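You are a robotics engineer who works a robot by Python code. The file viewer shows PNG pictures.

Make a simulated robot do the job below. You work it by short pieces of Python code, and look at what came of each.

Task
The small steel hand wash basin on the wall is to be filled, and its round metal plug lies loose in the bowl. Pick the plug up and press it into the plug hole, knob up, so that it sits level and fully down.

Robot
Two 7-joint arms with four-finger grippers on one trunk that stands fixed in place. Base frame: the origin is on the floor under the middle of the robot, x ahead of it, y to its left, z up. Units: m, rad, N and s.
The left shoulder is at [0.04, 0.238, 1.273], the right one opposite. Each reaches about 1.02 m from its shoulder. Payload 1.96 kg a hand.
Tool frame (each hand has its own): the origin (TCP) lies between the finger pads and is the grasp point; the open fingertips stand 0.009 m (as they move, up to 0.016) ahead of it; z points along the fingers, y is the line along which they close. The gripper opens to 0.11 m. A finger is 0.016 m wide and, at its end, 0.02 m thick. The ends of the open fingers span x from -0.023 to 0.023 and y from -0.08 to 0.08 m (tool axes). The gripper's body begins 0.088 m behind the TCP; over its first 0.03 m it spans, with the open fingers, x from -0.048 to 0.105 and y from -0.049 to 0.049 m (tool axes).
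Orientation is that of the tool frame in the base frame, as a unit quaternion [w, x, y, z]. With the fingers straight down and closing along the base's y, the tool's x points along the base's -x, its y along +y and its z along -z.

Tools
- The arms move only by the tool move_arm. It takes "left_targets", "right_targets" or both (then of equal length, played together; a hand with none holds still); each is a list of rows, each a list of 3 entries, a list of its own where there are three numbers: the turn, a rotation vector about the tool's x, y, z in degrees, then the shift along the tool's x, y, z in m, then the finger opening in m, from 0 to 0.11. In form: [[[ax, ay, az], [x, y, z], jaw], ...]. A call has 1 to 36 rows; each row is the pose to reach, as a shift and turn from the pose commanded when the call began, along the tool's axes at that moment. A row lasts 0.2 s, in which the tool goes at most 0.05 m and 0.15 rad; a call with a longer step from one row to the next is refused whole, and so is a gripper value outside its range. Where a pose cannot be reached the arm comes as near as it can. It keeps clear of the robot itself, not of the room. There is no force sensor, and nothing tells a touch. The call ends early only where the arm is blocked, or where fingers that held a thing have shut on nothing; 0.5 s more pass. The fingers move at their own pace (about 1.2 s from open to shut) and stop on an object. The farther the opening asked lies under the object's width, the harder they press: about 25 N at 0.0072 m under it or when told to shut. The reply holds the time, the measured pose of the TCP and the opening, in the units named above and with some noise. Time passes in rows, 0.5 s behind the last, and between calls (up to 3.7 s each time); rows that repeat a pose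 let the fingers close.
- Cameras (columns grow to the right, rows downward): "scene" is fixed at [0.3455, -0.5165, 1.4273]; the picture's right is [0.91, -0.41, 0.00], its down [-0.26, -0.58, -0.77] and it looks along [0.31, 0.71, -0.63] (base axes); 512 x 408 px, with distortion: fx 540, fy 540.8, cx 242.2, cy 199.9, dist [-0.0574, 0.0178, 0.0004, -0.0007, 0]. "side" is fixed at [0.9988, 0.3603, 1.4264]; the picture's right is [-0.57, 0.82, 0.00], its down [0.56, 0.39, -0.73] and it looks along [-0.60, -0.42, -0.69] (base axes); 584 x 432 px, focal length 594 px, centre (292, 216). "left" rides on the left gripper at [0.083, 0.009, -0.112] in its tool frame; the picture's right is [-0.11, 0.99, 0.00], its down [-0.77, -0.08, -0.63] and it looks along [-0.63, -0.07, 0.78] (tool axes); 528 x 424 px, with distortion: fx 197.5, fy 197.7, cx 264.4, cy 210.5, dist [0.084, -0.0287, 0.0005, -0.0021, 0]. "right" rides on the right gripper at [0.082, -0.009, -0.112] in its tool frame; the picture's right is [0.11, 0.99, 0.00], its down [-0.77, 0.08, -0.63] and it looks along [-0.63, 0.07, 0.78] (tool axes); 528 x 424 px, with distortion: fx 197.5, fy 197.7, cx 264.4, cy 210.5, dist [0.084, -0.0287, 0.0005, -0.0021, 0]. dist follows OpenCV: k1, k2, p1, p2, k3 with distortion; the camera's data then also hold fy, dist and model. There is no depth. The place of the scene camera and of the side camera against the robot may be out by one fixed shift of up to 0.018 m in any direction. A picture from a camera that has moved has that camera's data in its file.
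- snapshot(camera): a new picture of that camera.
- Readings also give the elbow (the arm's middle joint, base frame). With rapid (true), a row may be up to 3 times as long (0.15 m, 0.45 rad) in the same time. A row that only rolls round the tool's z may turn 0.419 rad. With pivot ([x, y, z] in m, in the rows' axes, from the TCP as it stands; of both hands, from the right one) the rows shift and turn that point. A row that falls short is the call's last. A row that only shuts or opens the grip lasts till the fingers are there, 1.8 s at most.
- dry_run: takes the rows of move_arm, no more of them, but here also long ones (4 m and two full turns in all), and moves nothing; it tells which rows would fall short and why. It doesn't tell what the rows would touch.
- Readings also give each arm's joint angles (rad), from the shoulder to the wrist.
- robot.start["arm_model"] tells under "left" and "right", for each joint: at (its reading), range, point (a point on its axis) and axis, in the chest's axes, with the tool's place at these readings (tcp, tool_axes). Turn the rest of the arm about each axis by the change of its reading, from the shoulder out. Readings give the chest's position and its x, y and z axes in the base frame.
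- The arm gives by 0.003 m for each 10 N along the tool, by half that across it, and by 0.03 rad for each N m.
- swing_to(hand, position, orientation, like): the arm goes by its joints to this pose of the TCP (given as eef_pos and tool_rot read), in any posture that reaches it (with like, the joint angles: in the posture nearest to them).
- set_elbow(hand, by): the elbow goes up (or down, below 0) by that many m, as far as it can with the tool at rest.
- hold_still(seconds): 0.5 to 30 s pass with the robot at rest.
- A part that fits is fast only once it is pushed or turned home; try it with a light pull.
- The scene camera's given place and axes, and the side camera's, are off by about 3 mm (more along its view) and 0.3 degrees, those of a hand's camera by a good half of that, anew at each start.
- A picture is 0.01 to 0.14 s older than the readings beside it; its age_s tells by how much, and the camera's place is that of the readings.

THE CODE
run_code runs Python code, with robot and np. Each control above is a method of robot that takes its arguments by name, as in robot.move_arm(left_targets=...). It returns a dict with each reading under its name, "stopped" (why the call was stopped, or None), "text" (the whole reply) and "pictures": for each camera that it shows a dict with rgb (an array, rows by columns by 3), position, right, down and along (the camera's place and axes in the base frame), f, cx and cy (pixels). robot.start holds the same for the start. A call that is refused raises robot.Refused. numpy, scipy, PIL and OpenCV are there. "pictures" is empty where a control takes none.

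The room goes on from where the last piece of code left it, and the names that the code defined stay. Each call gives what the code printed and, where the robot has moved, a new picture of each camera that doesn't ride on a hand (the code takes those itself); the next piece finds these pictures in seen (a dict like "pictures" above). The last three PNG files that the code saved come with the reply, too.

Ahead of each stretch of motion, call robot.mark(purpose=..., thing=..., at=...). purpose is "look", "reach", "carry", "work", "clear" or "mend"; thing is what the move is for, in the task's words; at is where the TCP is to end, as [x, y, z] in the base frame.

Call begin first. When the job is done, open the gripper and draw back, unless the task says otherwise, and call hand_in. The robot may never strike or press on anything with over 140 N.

Request:
begin()

```text
The code runs in /workdir/runs/start0.
clock: 0.0
left_eef_pos: [0.5465, 0.2634, 0.9634]
left_tool_rot: [0.001, 0.0, 1.0, 0.0]
left_grip_width: 0.1098
left_joint angles: [1.15, 0.815, -1.206, 1.913, 2.044, -2.117, 1.754]
left_elbow: [0.3435, 0.5395, 1.1518]
right_eef_pos: [0.6834, -0.3035, 1.0237]
right_tool_rot: [-0.001, 0.0, 1.0, 0.001]
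right_grip_width: 0.1101
right_joint angles: [1.388, 0.686, -1.304, 1.396, 2.115, -2.089, 1.395]
right_elbow: [0.3978, -0.4927, 1.2148]
chest position: [0.0005, -0.0002, 1.2731]
chest axes: [[1.0, 0.0, 0.0], [0.0, 1.0, 0.0], [0.0, 0.0, 1.0]]
at 0 s; pictures: scene, side
```

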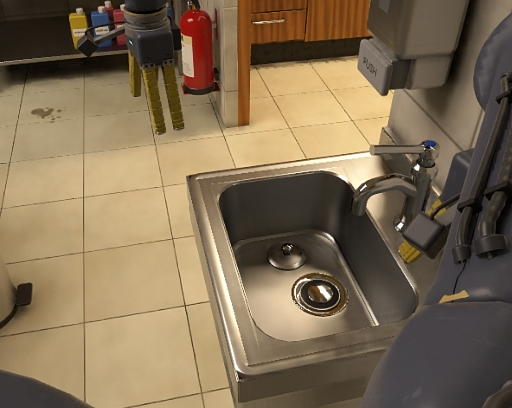

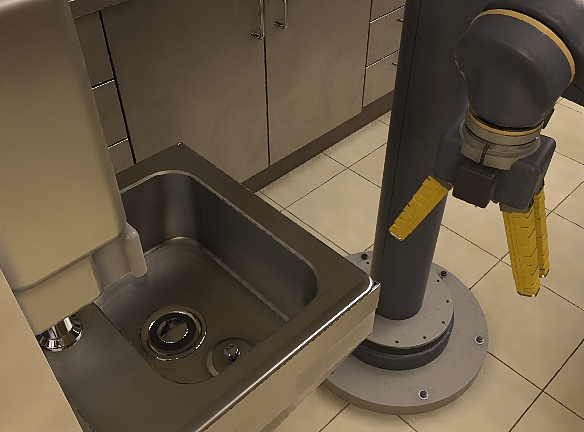

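```python
from PIL import Image
import cv2
print(robot.start.keys())
P=robot.start['pictures']
for k,v in P.items():
    print(k,{a:b for a,b in v.items() if a!='rgb'})
print(robot.start['arm_model'])
def crop(p,box,s,name):
    im=Image.fromarray(p['rgb']).crop(box); im=im.resize((im.width*s,im.height*s),Image.BICUBIC); im.save(name)
crop(P['scene'],(250,225,370,330),8,'a.png')
crop(P['side'],(130,290,270,395),8,'b.png')
l=robot.snapshot(camera='left'); r=robot.snapshot(camera='right')
print(l['text'])
Image.fromarray(np.hstack([l['pictures']['left']['rgb'],r['pictures']['right']['rgb']])).save('c.png')
```

```text
dict_keys(['stopped', 'text', 'clock', 'left_eef_pos', 'left_tool_rot', 'left_grip_width', 'left_joint angles', 'left_elbow', 'right_eef_pos', 'right_tool_rot', 'right_grip_width', 'right_joint angles', 'right_elbow', 'chest position', 'chest axes', 'pictures', 'arm_model'])
scene {'position': array([ 0.3455, -0.5165,  1.4273]), 'right': array([ 0.9143, -0.405 ,  0.    ]), 'down': array([-0.2566, -0.5793, -0.7737]), 'along': array([ 0.3134,  0.7074, -0.6336]), 'f': 540.0, 'cx': 242.2, 'cy': 199.9, 'fy': 540.8, 'dist': array([-0.0574,  0.0178,  0.0004, -0.0007,  0.    ]), 'model': 'radial', 'age_s': 0.075}
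right {'position': array([ 0.6031, -0.3121,  1.136 ]), 'right': array([-0.1055,  0.9944,  0.0013]), 'down': array([0.7718, 0.0812, 0.6307]), 'along': array([ 0.6271,  0.0675, -0.7761]), 'f': 197.5, 'cx': 264.4, 'cy': 210.5, 'fy': 197.7, 'dist': array([ 0.084 , -0.0287,  0.0005, -0.0021,  0.    ]), 'model': 'radial', 'age_s': 0.027}
left {'position': array([0.4634, 0.2708, 1.0741]), 'right': array([ 1.060e-01,  9.944e-01, -7.000e-04]), 'down': array([ 0.7725, -0.082 ,  0.6297]), 'along': array([ 0.6261, -0.0672, -0.7769]), 'f': 197.5, 'cx': 264.4, 'cy': 210.5, 'fy': 197.7, 'dist': array([ 0.084 , -0.0287,  0.0005, -0.0021,  0.    ]), 'model': 'radial', 'age_s': 0.04}
side {'position': array([0.9988, 0.3603, 1.4264]), 'right': array([-0.5704,  0.8214,  0.    ]), 'down': array([ 0.5631,  0.391 , -0.728 ]), 'along': array([-0.598 , -0.4152, -0.6856]), 'f': 593.5, 'cx': 292.0, 'cy': 216.0, 'age_s': 0.082}
{'left': {'at': [1.15104, 0.81437, -1.20637, 1.91218, 2.04465, -2.11639, 1.75493], 'range': [[-1.15192, 2.96706], [-0.40143, 2.56563], [-2.56563, 2.56563], [0.03491, 2.51327], [-2.86234, 2.86234], [-2.86234, 2.86234], [-3.00197, 3.00197]], 'point': [[0.04, 0.1611, 0.0], [0.04, 0.2383, 0.0], [0.1232, 0.3349, -0.0371], [0.3427, 0.5389, -0.1222], [0.4269, 0.4613, -0.1151], [0.5465, 0.2633, -0.0825], [0.5465, 0.2633, -0.1375]], 'axis': [[0.0, -1.0, 0.0], [0.4076, 0.0, 0.9132], [-0.6267, -0.7273, 0.2797], [-0.1441, -0.2446, -0.9589], [-0.5117, 0.8478, -0.1393], [-0.8516, 0.158, 0.4998], [-0.0004, 0.0002, 1.0]], 'slides': [False, False, False, False, False, False, False], 'tcp': [0.5466, 0.2633, -0.3104], 'tool_axes': [[-1.0, -0.0007, -0.0004], [-0.0007, 1.0, -0.0002], [0.0004, -0.0002, -1.0]]}, 'right': {'at': [1.38736, 0.68504, -1.30324, 1.39679, 2.11516, -2.08968, 1.39434], 'range':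 [[-1.15192, 2.96706], [-0.40143, 2.56563], [-2.56563, 2.56563], [0.03491, 2.51327], [-2.86234, 2.86234], [-2.86234, 2.86234], [-3.00197, 3.00197]], 'point': [[0.04, -0.1611, 0.0], [0.04, -0.2383, 0.0], [0.1411, -0.3223, -0.0187], [0.3984, -0.4936, -0.0576], [0.5041, -0.4497, -0.0496], [0.684, -0.3035, -0.0211], [0.684, -0.3035, -0.0761]], 'axis': [[0.0, -1.0, 0.0], [-0.1823, 0.0, -0.9832], [0.7614, -0.6327, -0.1412], [0.0114, -0.2047, 0.9788], [0.7702, 0.626, 0.122], [0.8525, -0.1525, -0.5], [0.0003, 0.0001, -1.0]], 'slides': [False, False, False, False, False, False, False], 'tcp': [0.6841, -0.3034, -0.249], 'tool_axes': [[-1.0, 0.0007, -0.0003], [0.0007, 1.0, 0.0001], [0.0003, 0.0001, -1.0]]}}
taken
at 0 s; pictures: a.png, b.png, c.png
```

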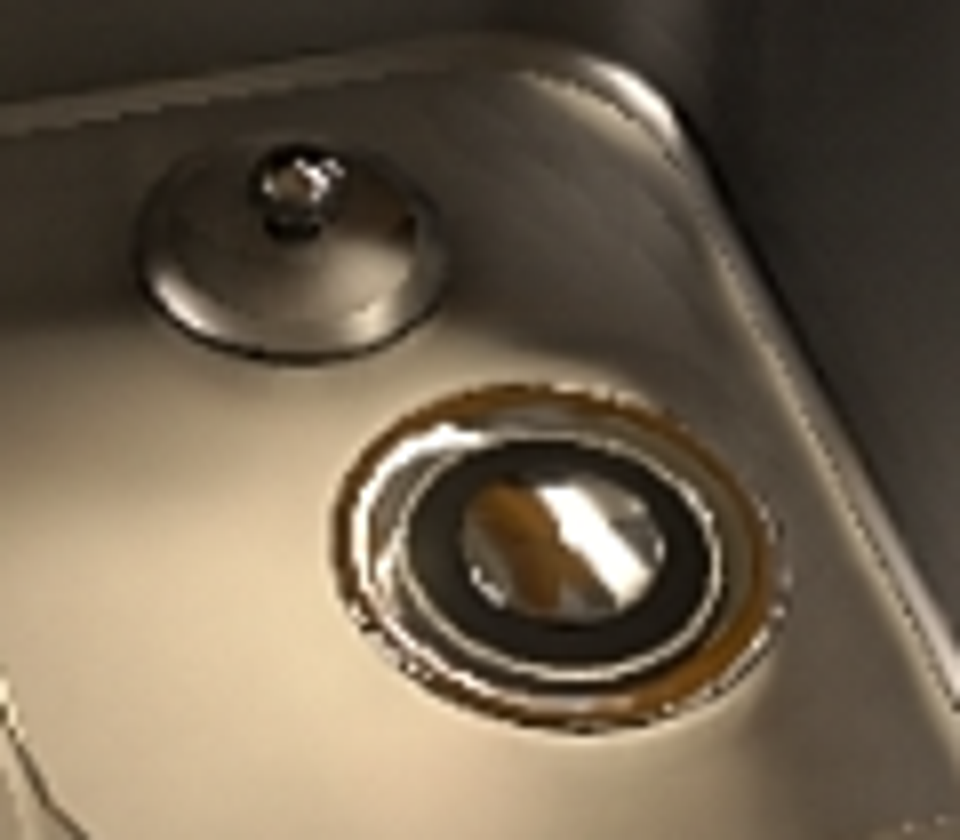

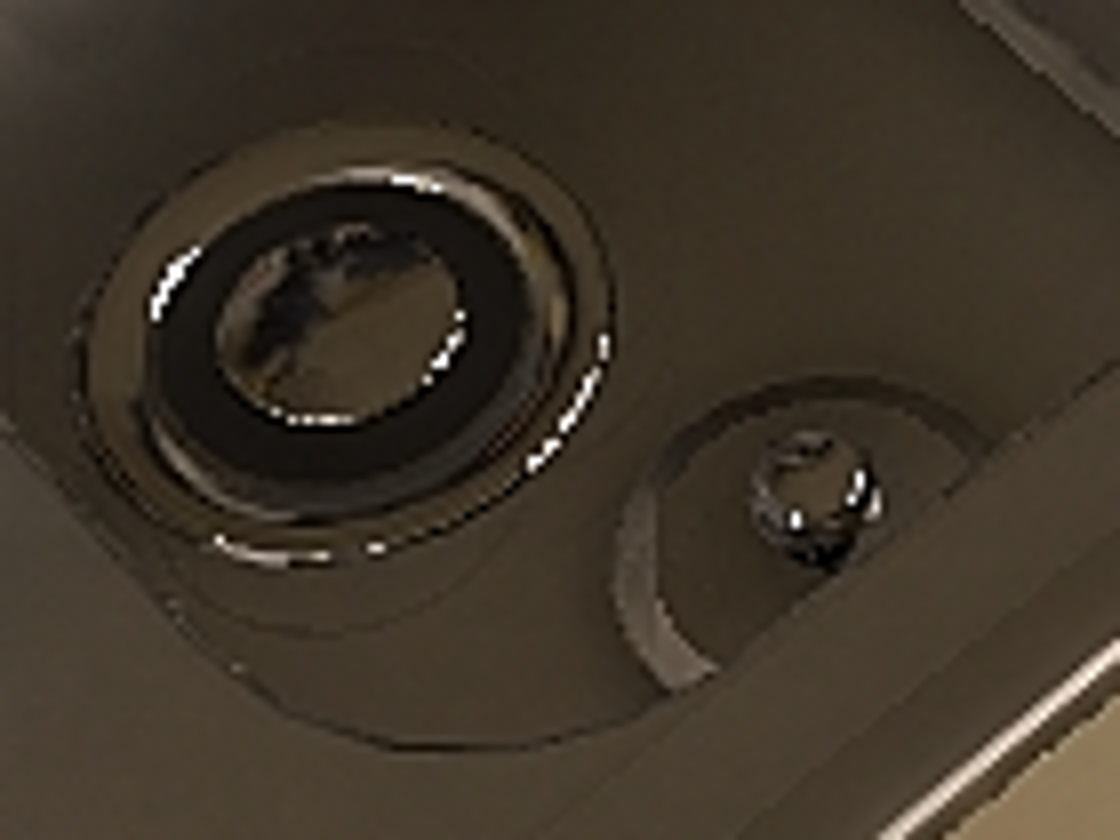

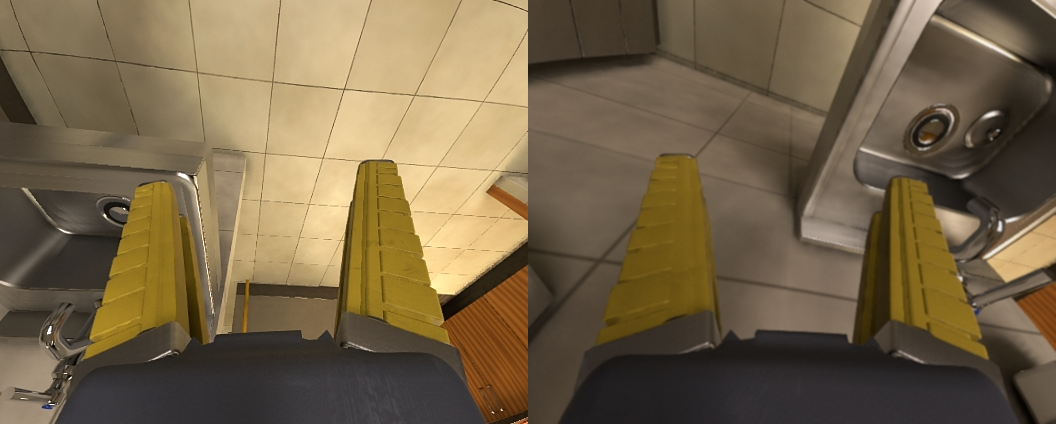

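```python
def K(p):
    return np.array([[p['f'],0,p['cx']],[0,p.get('fy',p['f']),p['cy']],[0,0,1.]]), np.array(p.get('dist',np.zeros(5)),float)
def Rm(p): return np.array([p['right'],p['down'],p['along']],float)
def ray(p,uv):
    k,d=K(p)
    n=cv2.undistortPointsIter(np.array([[uv]],float),k,d,None,None,(3,100,1e-10))[0,0]
    v=Rm(p).T@np.array([n[0],n[1],1]); return np.array(p['position'],float),v/np.linalg.norm(v)
def proj(p,X):
    X=np.atleast_2d(np.array(X,float)); k,d=K(p)
    c=(X-p['position'])@Rm(p).T
    return cv2.projectPoints(c,np.zeros(3),np.zeros(3),k,d)[0][:,0]
def tri(*obs):
    A=np.zeros((3,3));b=np.zeros(3)
    rs=[ray(p,uv) for p,uv in obs]
    for o,v in rs:
        M=np.eye(3)-np.outer(v,v);A+=M;b+=M@o
    X=np.linalg.solve(A,b)
    return X.round(4),[round(float(np.linalg.norm(np.cross(X-o,v))),4) for o,v in rs]
def onz(p,uv,z):
    o,v=ray(p,uv); return (o+v*(z-o[2])/v[2]).round(4)
S,D=P['scene'],P['side']; L0=l['pictures']['left']; R0=r['pictures']['right']
def c2(box,s,xy): return (box[0]+(xy[0]+.5)/s-.5, box[1]+(xy[1]+.5)/s-.5)
ks=c2((250,225),8,(300,185)); kd=c2((130,290),8,(812,487))
hs=c2((250,225),8,(558,556)); hd=c2((130,290),8,(345,340))
print('knob',tri((S,ks),(D,kd)))
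print('hole',tri((S,hs),(D,hd)))
print('corner front-left',tri((S,(188,176)),(D,(379,284))))
print('corner front-right',tri((S,(238,376)),(D,(180,143))))
crop(R0,(340,60,528,300),5,'a.png')
crop(S,(160,110,480,408),3,'b.png')
crop(L0,(0,100,260,424),4,'c.png')
```

```text
knob (array([0.6844, 0.0517, 0.7837]), [0.0036, 0.0036])
hole (array([ 0.6954, -0.0429,  0.7601]), [0.0038, 0.0038])
corner front-left (array([0.559 , 0.1844, 0.882 ]), [0.0028, 0.0028])
corner front-right (array([ 0.4852, -0.2005,  0.8839]), [0.0046, 0.0046])
at 0 s; pictures: a.png, b.png, c.png
```

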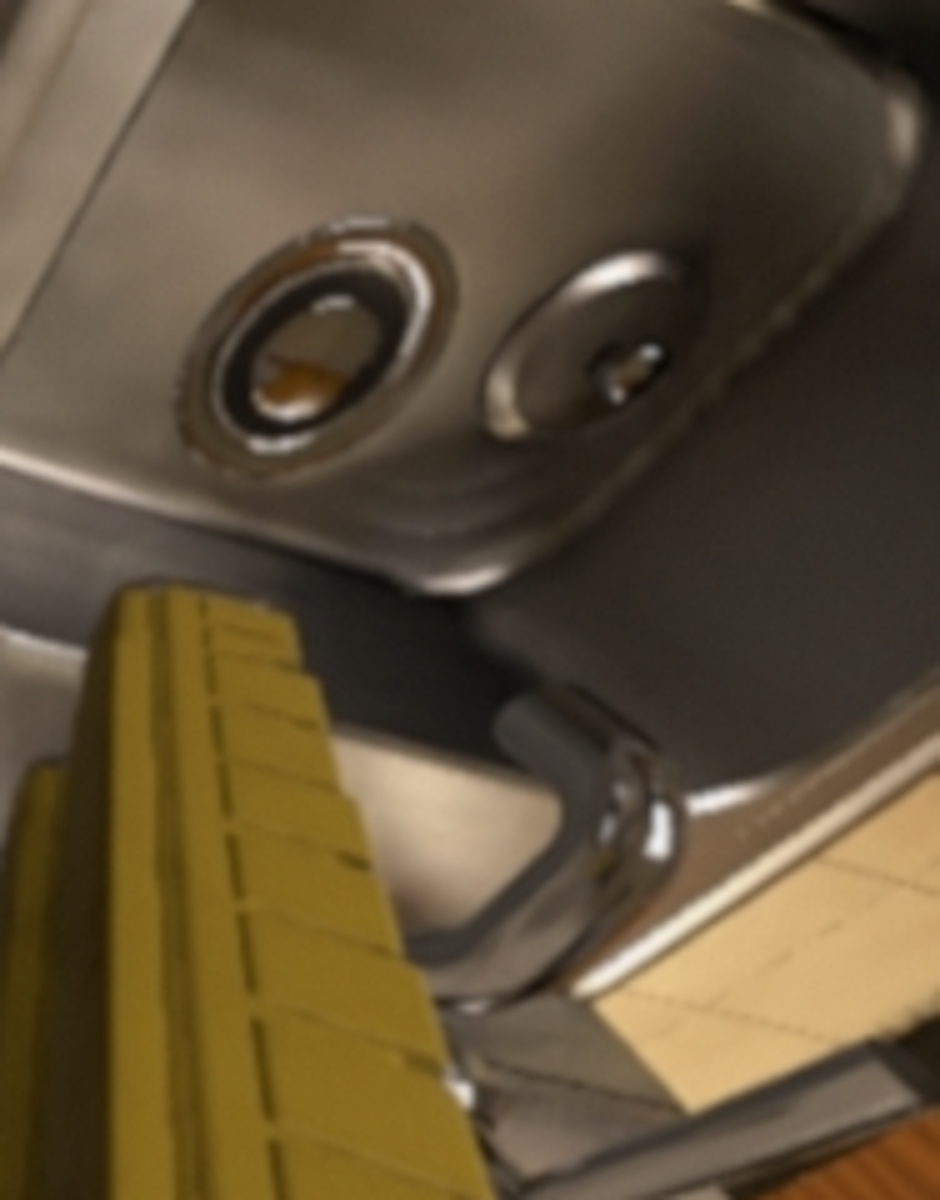

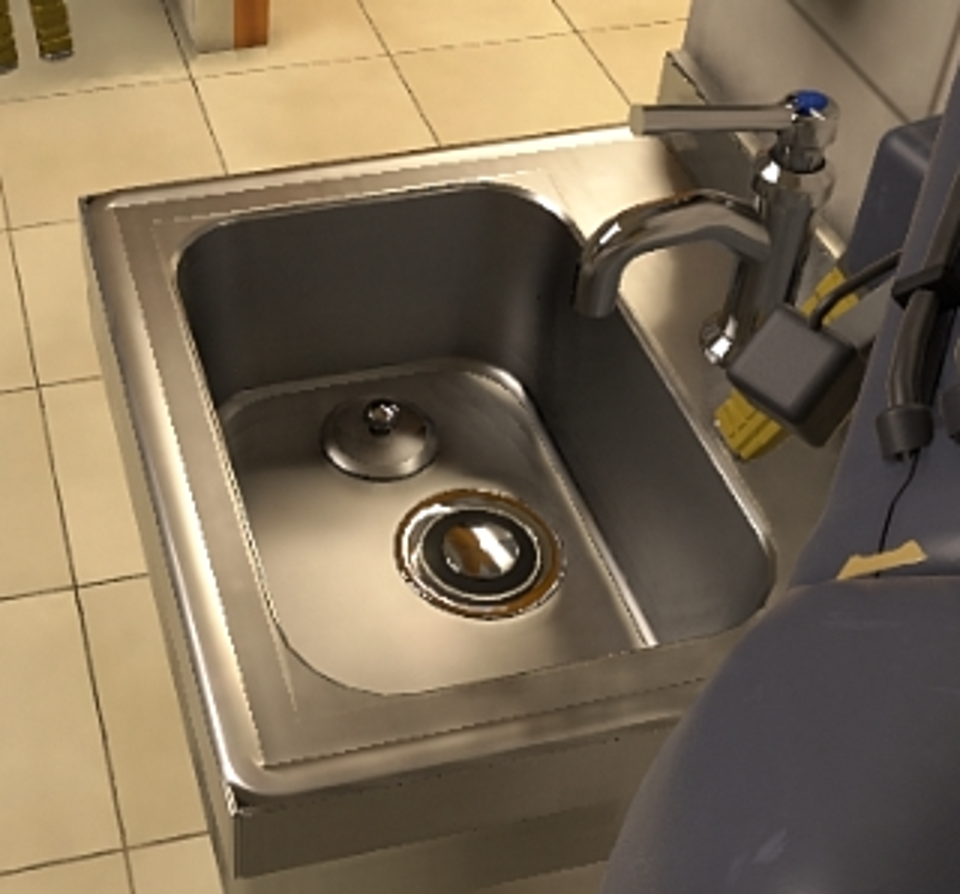

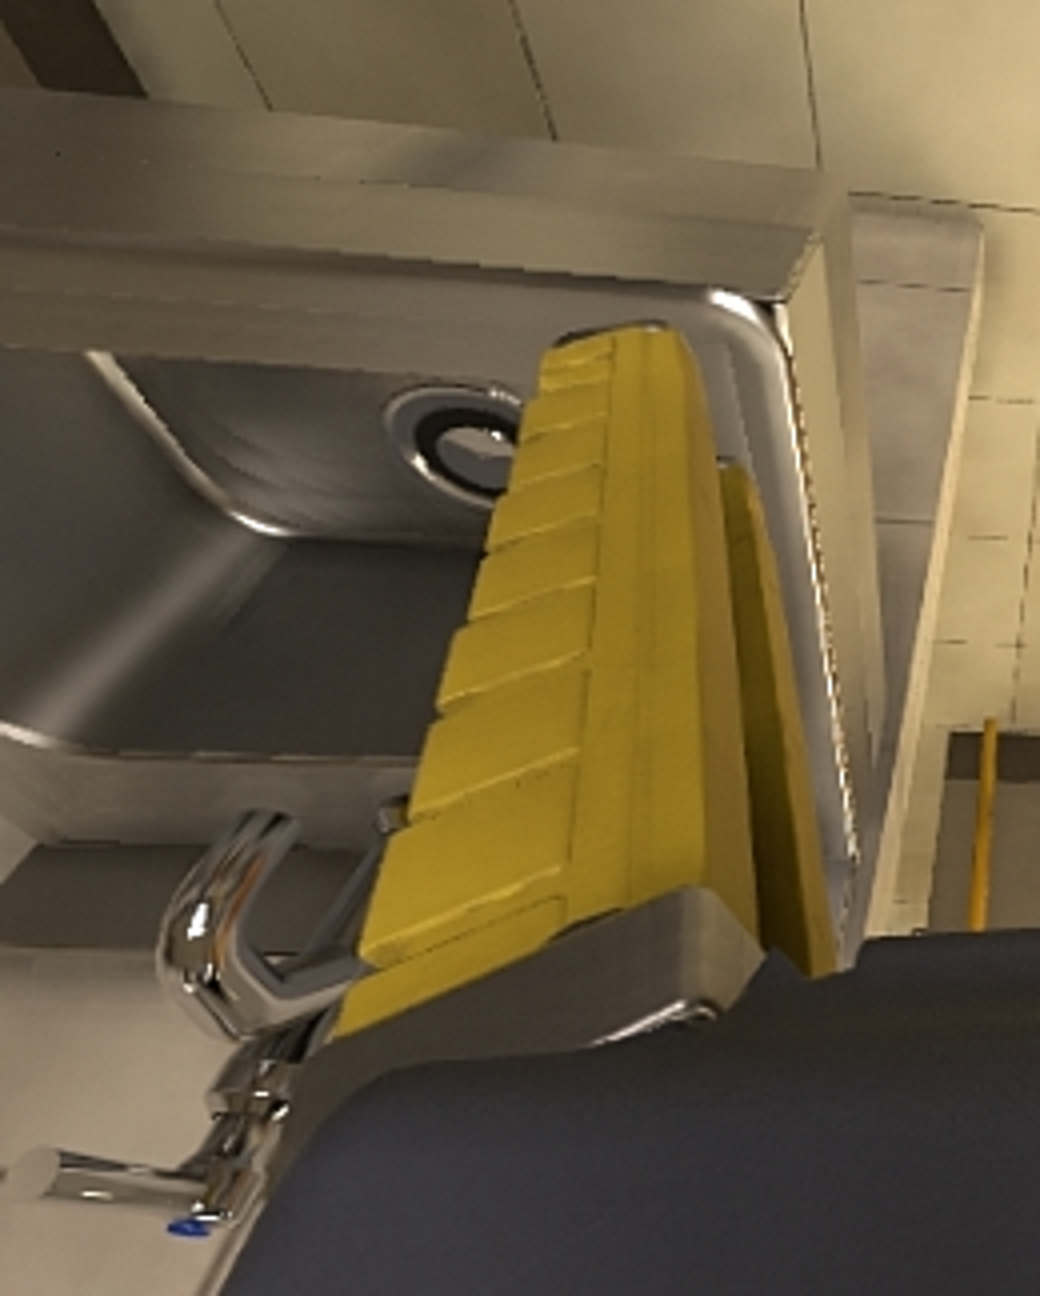

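```python
cR=lambda x,y:(R0,c2((340,60),5,(x,y))); cS=lambda x,y:(S,c2((160,110),3,(x,y))); cL=lambda x,y:(L0,c2((0,100),4,(x,y)))
pts={'knob':[(S,ks),(D,kd),cR(632,372)],
'hole':[(S,hs),(D,hd),cR(318,347),cL(478,450)],
'spout':[cS(596,308),cL(270,820),cR(520,715)],
'levertip':[cS(637,120),cL(30,1175)],
'cap':[cS(810,102),cL(188,1226)],
'cFL':[cS(80,198),(D,(379,284)),cL(782,303)]}
for k,v in pts.items(): print(k,tri(*v))
print('hole hands',tri(cR(318,347),cL(478,450)))
print('spout hands',tri(cL(270,820),cR(520,715)))
from scipy.optimize import least_squares
names=list(pts)
def res(x):
    out=[]
    for i,n in enumerate(names):
        X=x[6+3*i:9+3*i]
        for p,uv in pts[n]:
            sh=x[:3] if p is S else x[3:6] if p is D else 0
            out+=list((proj(p,X-sh)[0]-uv)/(1 if n in('knob','hole','cFL','cap') else 2.5))
    out+=list((x[:3]-x[3:6])/0.005)+list(x[:3]/0.012)
    return np.array(out)
x0=np.r_[np.zeros(6),np.concatenate([tri(*pts[n])[0] for n in names])]
s=least_squares(res,x0); print(s.x[:6].round(4)); 
for i,n in enumerate(names): print(n,s.x[6+3*i:9+3*i].round(4))
print(s.fun.round(1))
for nm,xy in [('rimFL',(185,250)),('rimL',(350,197)),('rimBL',(520,192)),('rimB',(680,390)),('rimBR',(775,580)),('rimR',(560,665)),('rimFR',(330,680)),('rimF',(230,470))]:
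    print(nm,onz(*cS(*xy),0.88))
print('dispenser',tri((S,(384,95)),(D,(143,275))))
```

```text
knob (array([0.6857, 0.0496, 0.7803]), [0.0069, 0.0014, 0.0059])
hole (array([ 0.6943, -0.0458,  0.7573]), [0.0062, 0.0031, 0.0037, 0.002])
spout (array([ 0.7379, -0.0528,  0.92  ]), [0.0068, 0.0019, 0.0064])
levertip (array([ 0.739 , -0.0473,  1.0262]), [0.004, 0.004])
cap (array([ 0.8208, -0.0652,  1.0239]), [0.0048, 0.0048])
cFL (array([0.559 , 0.1854, 0.883 ]), [0.0049, 0.0037, 0.002])
hole hands (array([ 0.6948, -0.0487,  0.7547]), [0.0007, 0.0007])
spout hands (array([ 0.7407, -0.0583,  0.9176]), [0.0005, 0.0005])
[ 0.0075 -0.0048 -0.0106 -0.0003 -0.0029 -0.008 ]
knob [0.6881 0.0468 0.776 ]
hole [ 0.6968 -0.0484  0.7532]
spout [ 0.7403 -0.0578  0.9176]
levertip [ 0.7441 -0.056   1.022 ]
cap [ 0.8261 -0.0725  1.0195]
cFL [0.5637 0.1816 0.8756]
[ 0.2 -0.1 -0.4  0.3  0.4 -0.6 -0.5  0.3  0.5 -1.3 -0.9  0.5  1.4  0.6
  0.3  0.1  0.1  0.1  0.2 -0.2 -0.1  0.3  0.1  0.2 -0.2  0.8  0.3  0.8
  1.1 -1.2  0.2  0.6 -0.8 -1.   1.5 -0.4 -0.5  0.6 -0.4 -0.9]
rimFL [0.5924 0.1244 0.88  ]
rimL [0.6957 0.1311 0.88  ]
rimBL [0.7862 0.0963 0.88  ]
rimB [ 0.7731 -0.076   0.88  ]
rimBR [ 0.7403 -0.1925  0.88  ]
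rimR [ 0.6303 -0.1923  0.88  ]
rimFR [ 0.5402 -0.1602  0.88  ]
rimF [ 0.5497 -0.0354  0.88  ]
dispenser (array([0.8105, 0.0566, 1.0454]), [0.0162, 0.0162])
at 0 s; pictures: none, as the robot has not moved
```

```python
crop(D,(370,0,584,310),4,'a.png')
crop(S,(60,0,210,150),7,'b.png')
crop(L0,(60,120,480,424),3,'c.png')
```

```text
at 0 s; pictures: a.png, b.png, c.png
```

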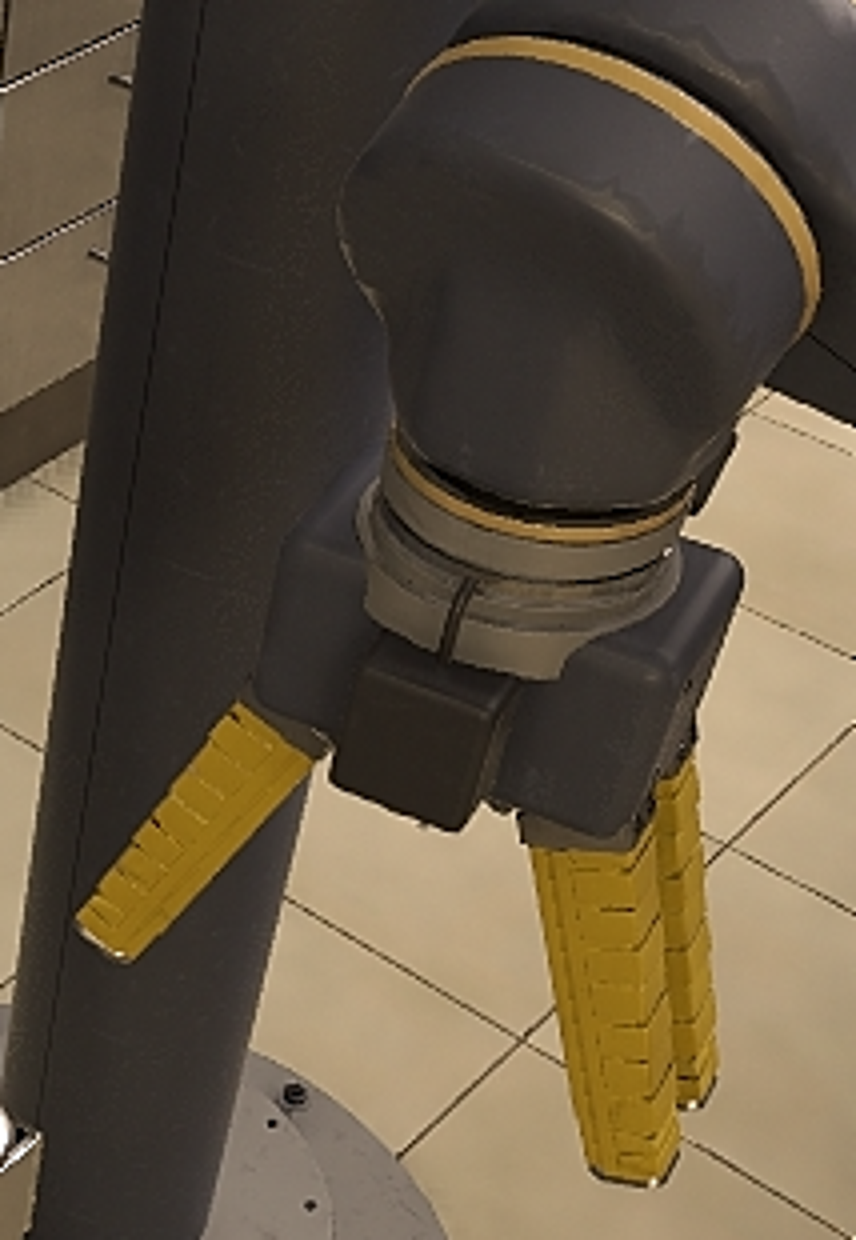

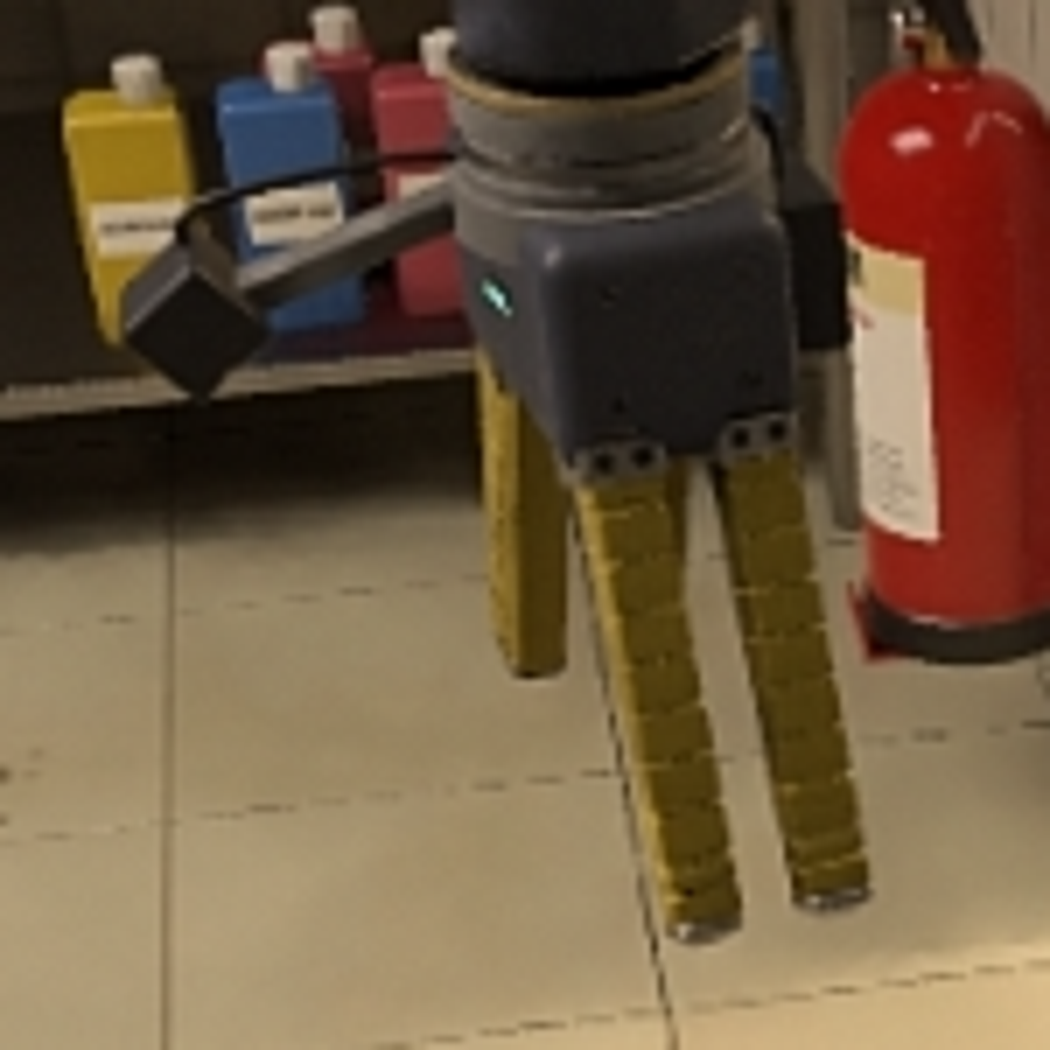

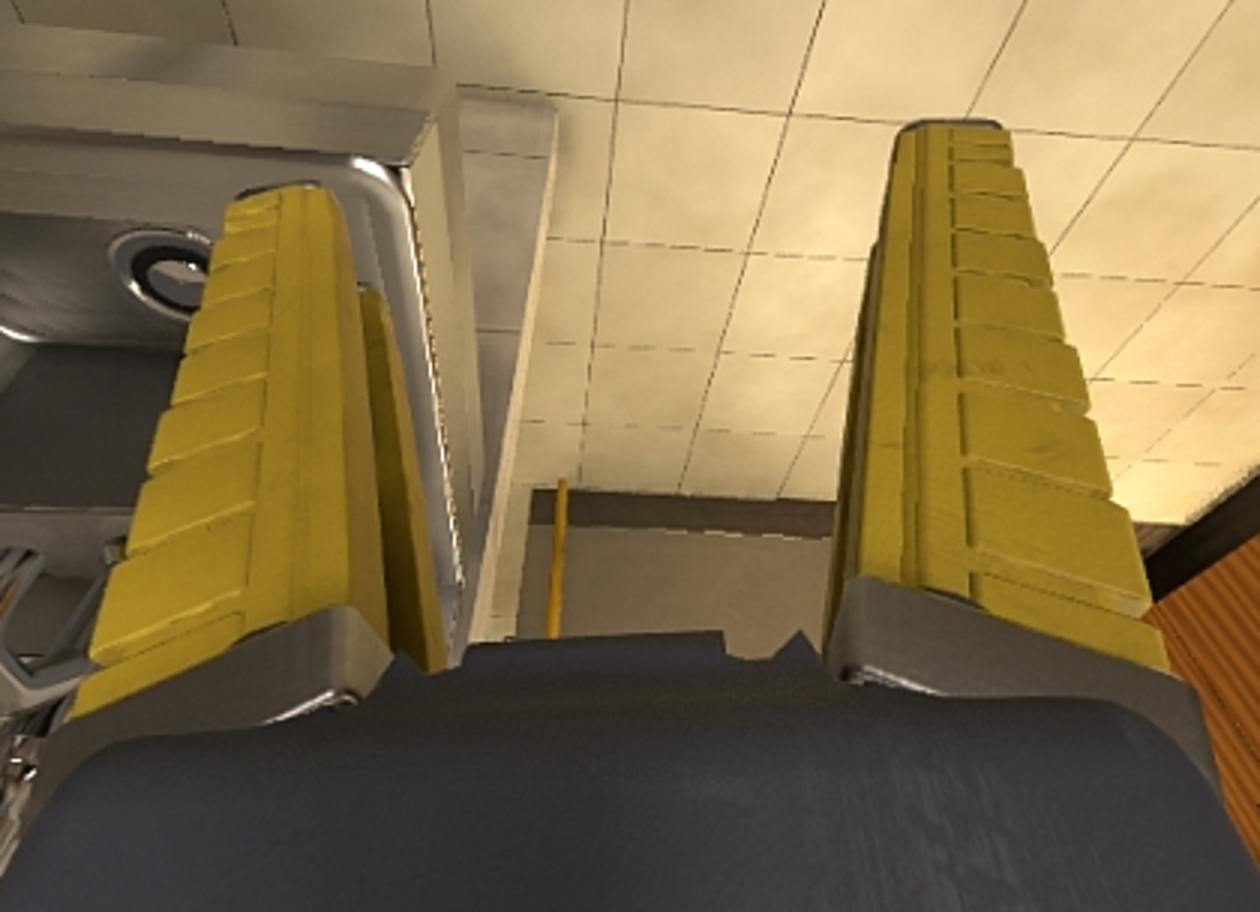

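```python
def avg(cam,n=6):
    ps=[robot.snapshot(camera=cam)['pictures'][cam] for _ in range(n)]
    p=dict(ps[-1]); p['rgb']=np.mean([q['rgb'].astype(float) for q in ps],0).round().astype(np.uint8)
    for k in('position','right','down','along'): p[k]=np.mean([q[k] for q in ps],0)
    print(cam,p['position'].round(4),np.std([q['position'] for q in ps],0).round(4))
    return p
Sa,Da,Ra,La=avg('scene'),avg('side'),avg('right'),avg('left')
Sc=dict(Sa);Sc['position']=Sa['position']+s.x[:3]
Dc=dict(Da);Dc['position']=Da['position']+s.x[3:6]
from scipy.spatial.transform import Rotation as Rot
def q2R(q): return Rot.from_quat([q[1],q[2],q[3],q[0]]).as_matrix()
p0=np.array(robot.start['left_eef_pos']);Rl0=q2R(robot.start['left_tool_rot'])
def circ(c,r,n=48,R=np.eye(3)):
    t=np.linspace(0,2*np.pi,n+1); return np.array(c)+(np.c_[r*np.cos(t),r*np.sin(t),0*t])@R.T
def boxl(x,y,z):
    out=[]
    for a in x:
        for b in y: out.append(np.array([[a,b,z[0]],[a,b,z[1]]]))
    for c in z: out.append(np.array([[x[0],y[0],c],[x[1],y[0],c],[x[1],y[1],c],[x[0],y[1],c],[x[0],y[0],c]]))
    return out
def over(p,box,sc,lines,name,gam=1.0):
    im=Image.fromarray((255*(p['rgb']/255.)**gam).astype(np.uint8)).crop(box); im=np.array(im.resize((im.width*sc,im.height*sc),Image.BICUBIC))
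    for ln in lines:
        uv=(proj(p,ln)-box[:2]+.5)*sc-.5
        if len(uv)==1: cv2.circle(im,tuple(uv[0].round().astype(int)),3,(255,0,0),-1)
        else: cv2.polylines(im,[(uv*16).round().astype(np.int32)],False,(0,255,0),1,cv2.LINE_AA,4)
    Image.fromarray(im).save(name)
hl=boxl((-.028,.028),(-.049,.049),(-.088,-.13))+boxl((-.048,-.028),(-.018,.018),(-.088,-.125))+boxl((.077,.105),(-.003,.021),(-.1,-.133))
hl+=[circ((0,0,-.14),.036),circ((0,0,-.165),.036),circ((0,0,-.228),.05)]
for sx in(1,-1):
    for sy in (1,-1): hl+=boxl((sx*.007,sx*.023),(sy*.06,sy*.08),(.009,.0089))
W=[h@Rl0.T+p0 for h in hl]
over(Dc,(370,0,584,310),4,W,'a.png',.7);over(Sc,(60,0,210,150),7,W,'b.png',.7)
over(Ra,(365,90,490,165),10,[],'c.png',.7)
```

```text
scene [ 0.3455 -0.5165  1.4273] [0. 0. 0.]
side [0.9988 0.3603 1.4264] [0. 0. 0.]
right [ 0.6031 -0.3121  1.136 ] [0. 0. 0.]
left [0.4634 0.2708 1.0741] [0. 0. 0.]
at 0 s; pictures: a.png, b.png, c.png
```

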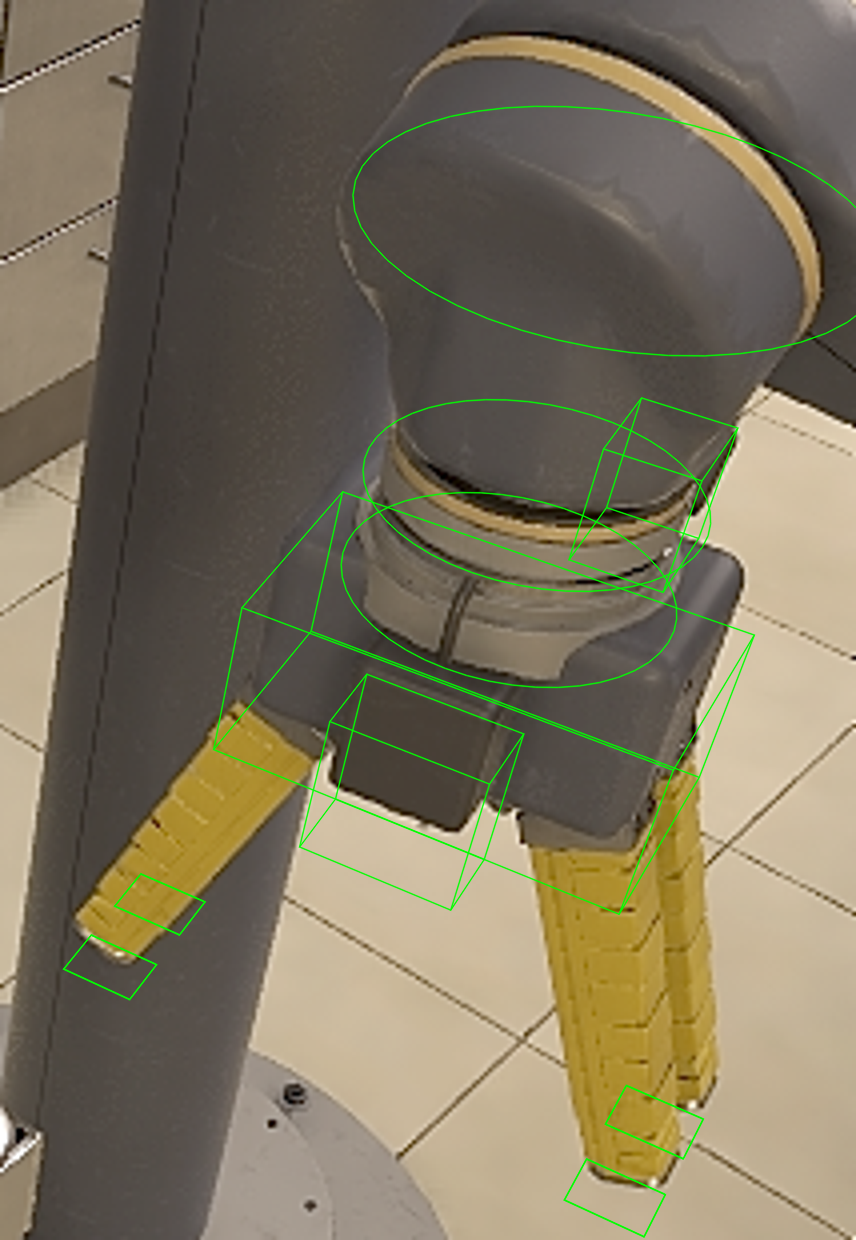

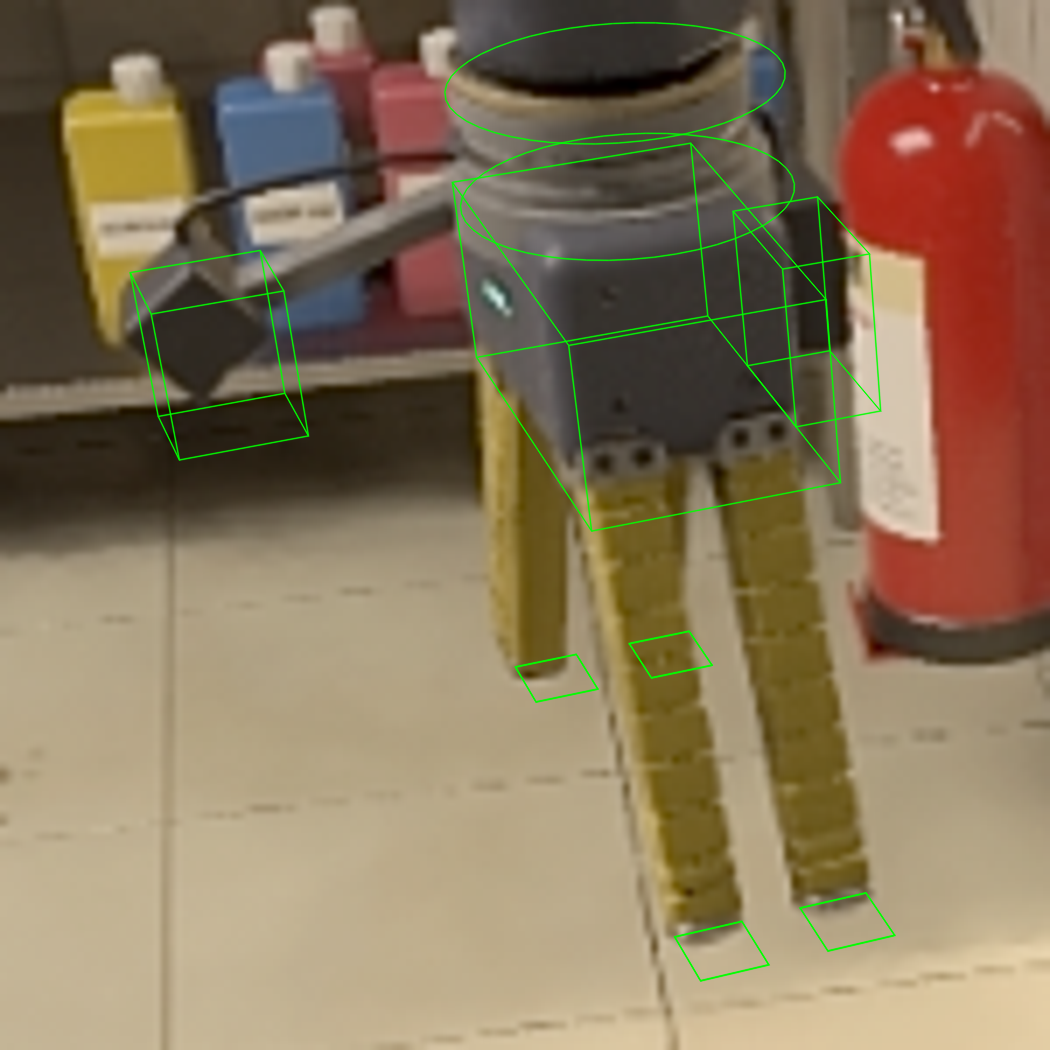

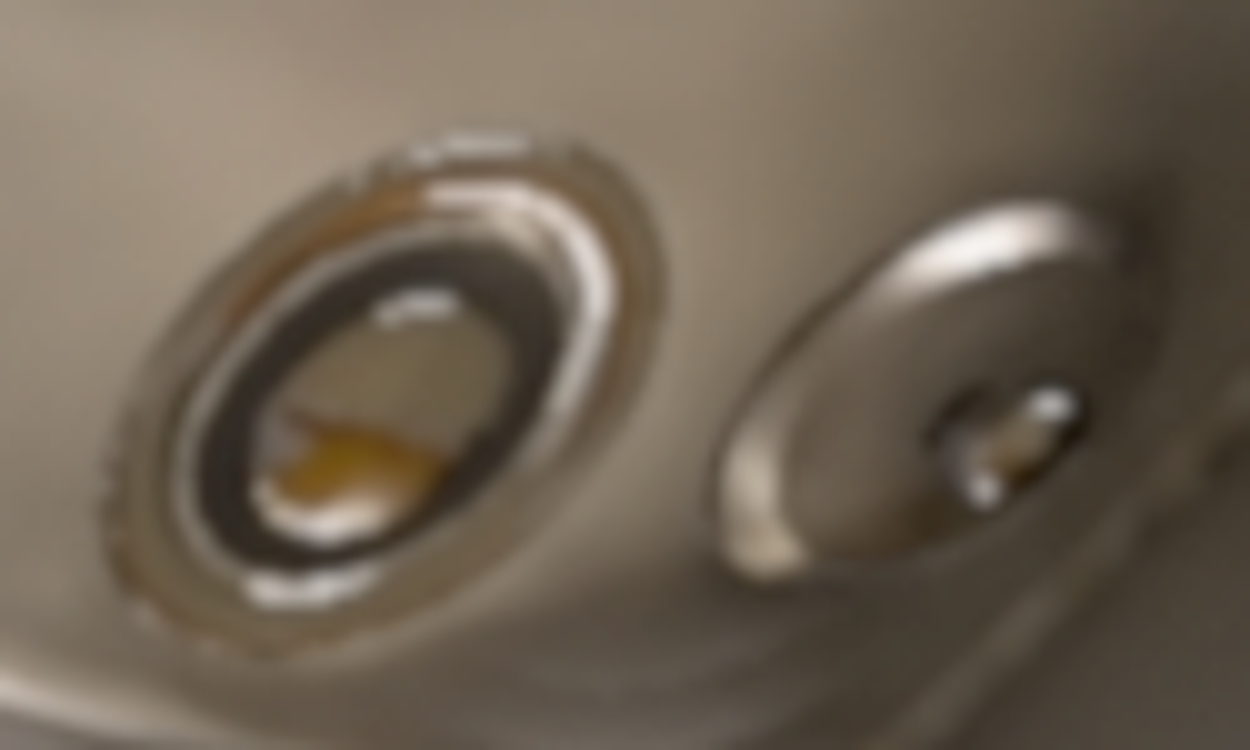

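```python
def onplane_tool(p,uv,pos,R,ax,val):
    o,v=ray(p,uv);o=R.T@(o-pos);v=R.T@v
    return (o+v*(val-o[ax])/v[ax]).round(4)
for xy,xv in [((900,125),.023),((1003,120),.023),((325,183),.023),((238,195),.023),((378,287),-.007),((858,580),.025),((350,607),.025),((1160,632),.025)]:
    print(xy,onplane_tool(La,c2((60,120),3,xy),p0,Rl0,0,xv))
print(Rl0.T@(La['position']-p0))
for a,b in [((103,945),(832,900)),((695,1095),(538,668))]:
    print(tri((Dc,c2((370,0),4,a)),(Sc,c2((60,0),7,b)))[0]-p0)
over(Sa,(260,235,356,325),11,[],'a.png',.7)
over(Da,(134,298,262,382),9,[],'b.png',.5)
over(La,(85,170,205,240),9,[],'c.png',.7)
```

```text
(900, 125) [0.023  0.0596 0.004 ]
(1003, 120) [0.023  0.0779 0.0014]
(325, 183) [ 0.023  -0.0617  0.0026]
(238, 195) [ 0.023  -0.0794  0.0005]
(378, 287) [-0.007  -0.0613  0.0031]
(858, 580) [ 0.025   0.0233 -0.0856]
(350, 607) [ 0.025  -0.0238 -0.0856]
(1160, 632) [ 0.025   0.0451 -0.09  ]
[ 0.08287843  0.0074     -0.11086598]
[ 0.0129 -0.0723 -0.0025]
[-0.0208  0.0745 -0.0047]
at 0 s; pictures: a.png, b.png, c.png
```

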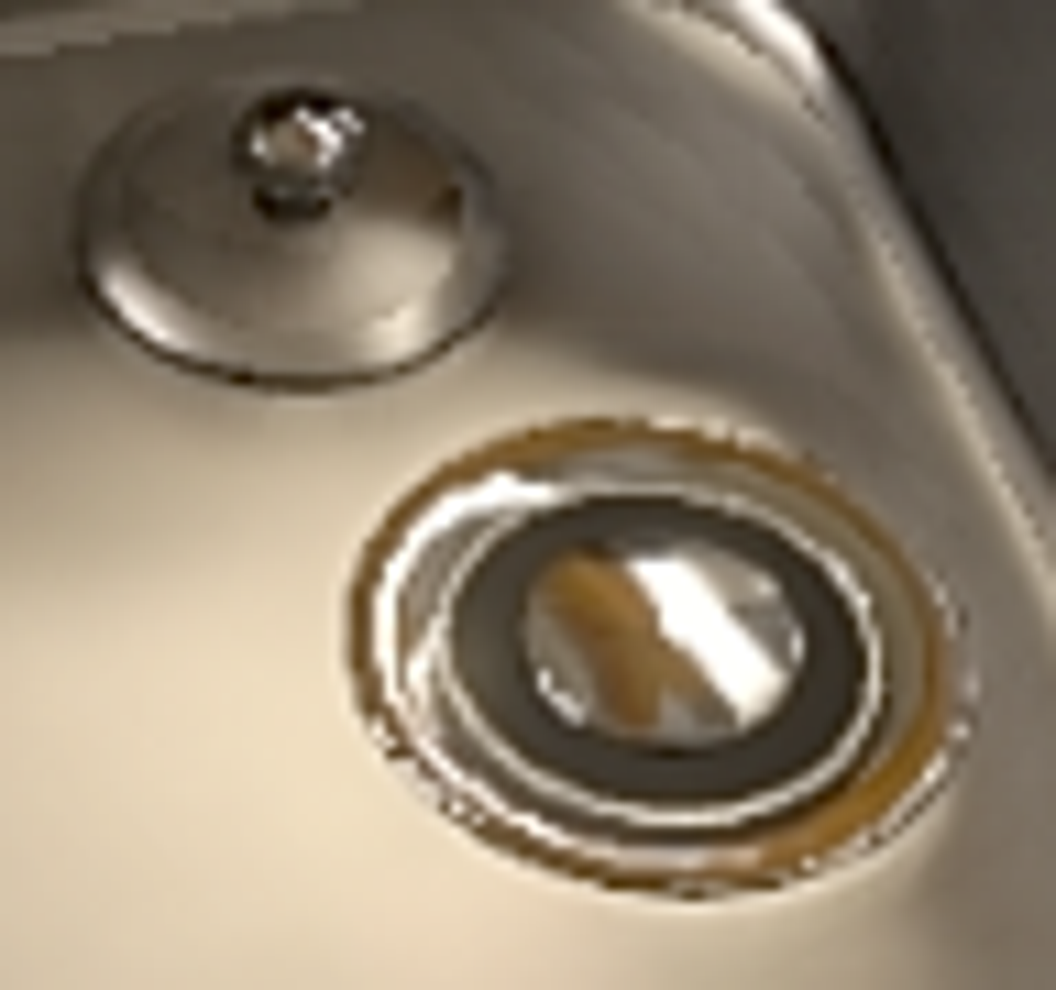

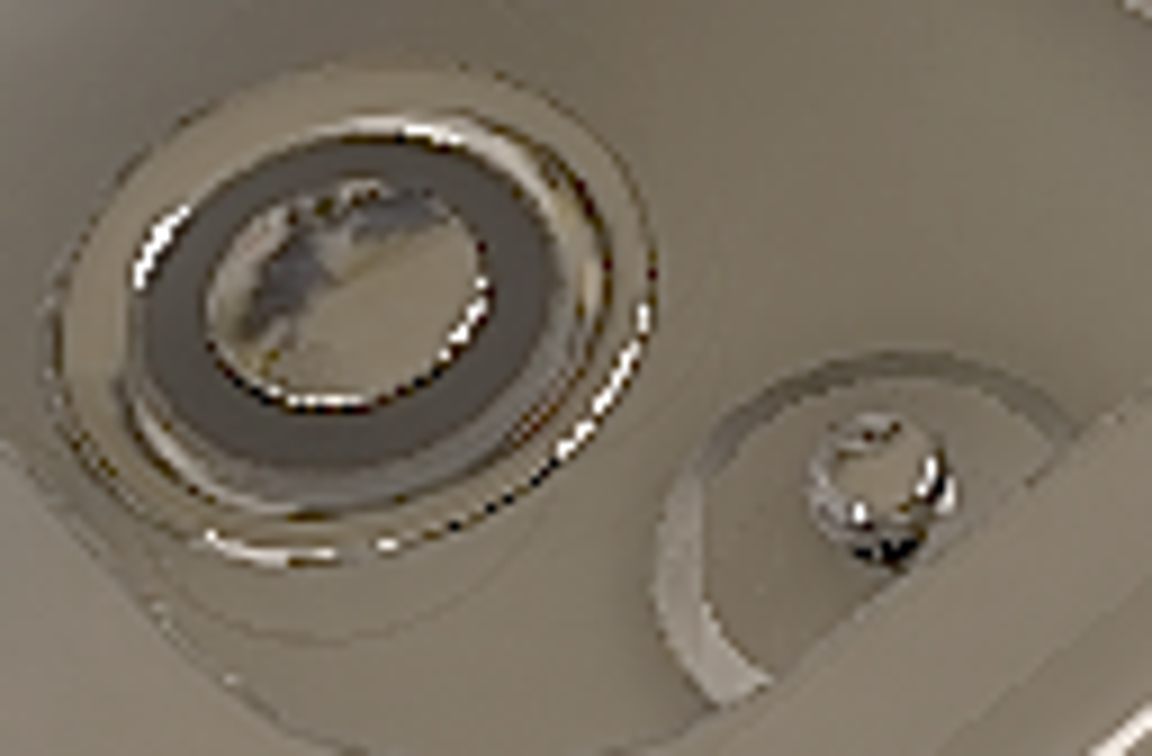

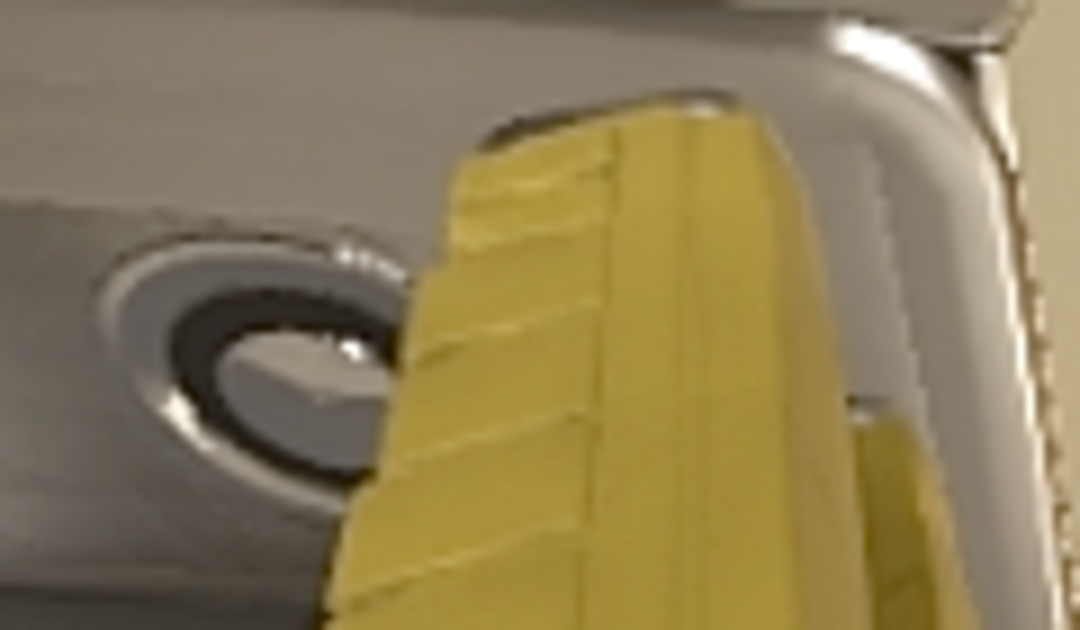

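```python
fS=lambda L:[c2((260,235),11,a) for a in L]; fD=lambda L:[c2((134,298),9,a) for a in L]; fR=lambda L:[c2((365,90),10,a) for a in L]; fL=lambda L:[c2((85,170),9,a) for a in L]
C={
'flange':[(Sc,fS([(342,630),(385,520),(480,447),(610,417),(760,440),(890,530),(972,680),(930,800),(820,875),(690,897),(540,868),(400,770)])),
 (Dc,fD([(48,340),(100,205),(200,113),(380,55),(520,85),(620,170),(657,270),(620,410),(510,503),(300,570),(150,520),(70,430)])),
 (Ra,fR([(100,510),(150,360),(260,230),(400,145),(500,128),(610,170),(668,280),(630,420),(510,555),(290,662),(150,615)])),
 (La,fL([(97,310),(140,252),(250,232),(380,250),(140,405),(230,478),(330,520)]))],
'dark':[(Sc,fS([(450,640),(500,545),(630,495),(770,525),(865,660),(810,765),(680,803),(530,755)])),
 (Dc,fD([(143,335),(200,215),(370,137),(500,175),(557,280),(490,405),(320,470),(190,425)])),
 (Ra,fR([(195,480),(260,340),(380,255),(470,235),(562,320),(510,455),(400,545),(280,575)])),
 (La,fL([(168,345),(205,302),(280,287),(380,315),(215,432),(340,487)]))],
'inner':[(Sc,fS([(525,635),(570,560),(660,535),(760,570),(805,650),(760,725),(670,747),(570,720)])),
 (Dc,fD([(205,315),(250,225),(360,177),(455,205),(493,285),(440,370),(330,410),(240,378)])),
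 (Ra,fR([(250,470),(310,355),(420,287),(490,315),(513,365),(450,475),(320,543)]))],
'plug':[(Sc,fS([(77,235),(115,150),(200,97),(400,105),(480,165),(508,235),(470,320),(380,375),(290,385),(190,367),(110,310)])),
 (Dc,fD([(655,580),(680,480),(760,390),(900,348),(1020,380),(1078,430),(675,655),(715,705)])),
 (Ra,fR([(715,490),(760,380),(870,270),(1020,200),(1120,225),(760,582),(880,575)]))],
'plugtop':[(Dc,fD([(700,560),(725,470),(800,405),(900,378),(1000,400),(1055,450),(720,630),(770,682)])),
 (Sc,fS([(122,220),(150,280),(210,320),(300,340),(400,315),(462,220),(150,155)])),
 (Ra,fR([(785,490),(810,390),(900,305),(1040,255),(815,555)]))]}
def fitc(obs,c0,tilt=False,r=None):
    rays=[ray(p,uv) for p,L in obs for uv in L]
    O=np.array([a for a,b in rays]);V=np.array([b for a,b in rays])
    def f(x):
        n=np.array([x[4],x[5],1.]) if tilt else np.array([0,0,1.])
        t=((x[:3]-O)@n)/(V@n); X=O+V*t[:,None]
        return np.linalg.norm(X-x[:3],axis=1)-(x[3] if r is None else r)
    q=least_squares(f,np.r_[c0,.03,[0,0] if tilt else []],x_scale=0.01); return q.x.round(4),round(q.fun.std(),4)
for k,v in C.items(): 
    c0=[.69,.047,.76] if 'plug' in k else [.696,-.048,.754]
    print(k,fitc(v,c0),fitc(v,c0,True))
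print('knob',tri((Sc,fS([(298,143)])[0]),(Dc,fD([(880,478)])[0]),(Ra,fR([(1015,445)])[0])))
print('knob dia',130/11/540*np.dot(np.array([.688,.047,.776])-Sc['position'],Sc['along']),142/9/593.5*np.dot(np.array([.688,.047,.776])-Dc['position'],Dc['along']))
```

```text
flange (array([ 0.6983, -0.0471,  0.753 ,  0.0454]), np.float64(0.0013)) (array([ 0.6983, -0.0471,  0.7531,  0.0454,  0.0114, -0.0082]), np.float64(0.0012))
dark (array([ 0.6983, -0.0479,  0.7544,  0.0298]), np.float64(0.0008)) (array([ 0.6983, -0.0478,  0.7543,  0.0299,  0.0043,  0.034 ]), np.float64(0.0007))
inner (array([ 0.6985, -0.0484,  0.7565,  0.0208]), np.float64(0.0008)) (array([ 0.6984, -0.0484,  0.7565,  0.0209, -0.0253,  0.0469]), np.float64(0.0007))
plug (array([0.6874, 0.0464, 0.7577, 0.0333]), np.float64(0.0008)) (array([ 0.6875,  0.0467,  0.7573,  0.0335, -0.0033,  0.0227]), np.float64(0.0008))
plugtop (array([0.6875, 0.0473, 0.7609, 0.0269]), np.float64(0.0008)) (array([0.6874, 0.0473, 0.7603, 0.0268, 0.0193, 0.0213]), np.float64(0.0008))
knob (array([0.688 , 0.0474, 0.7758]), [0.0008, 0.0005, 0.0012])
knob dia 0.019980505507071564 0.020070258247416074
at 0 s; pictures: none, as the robot has not moved
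```

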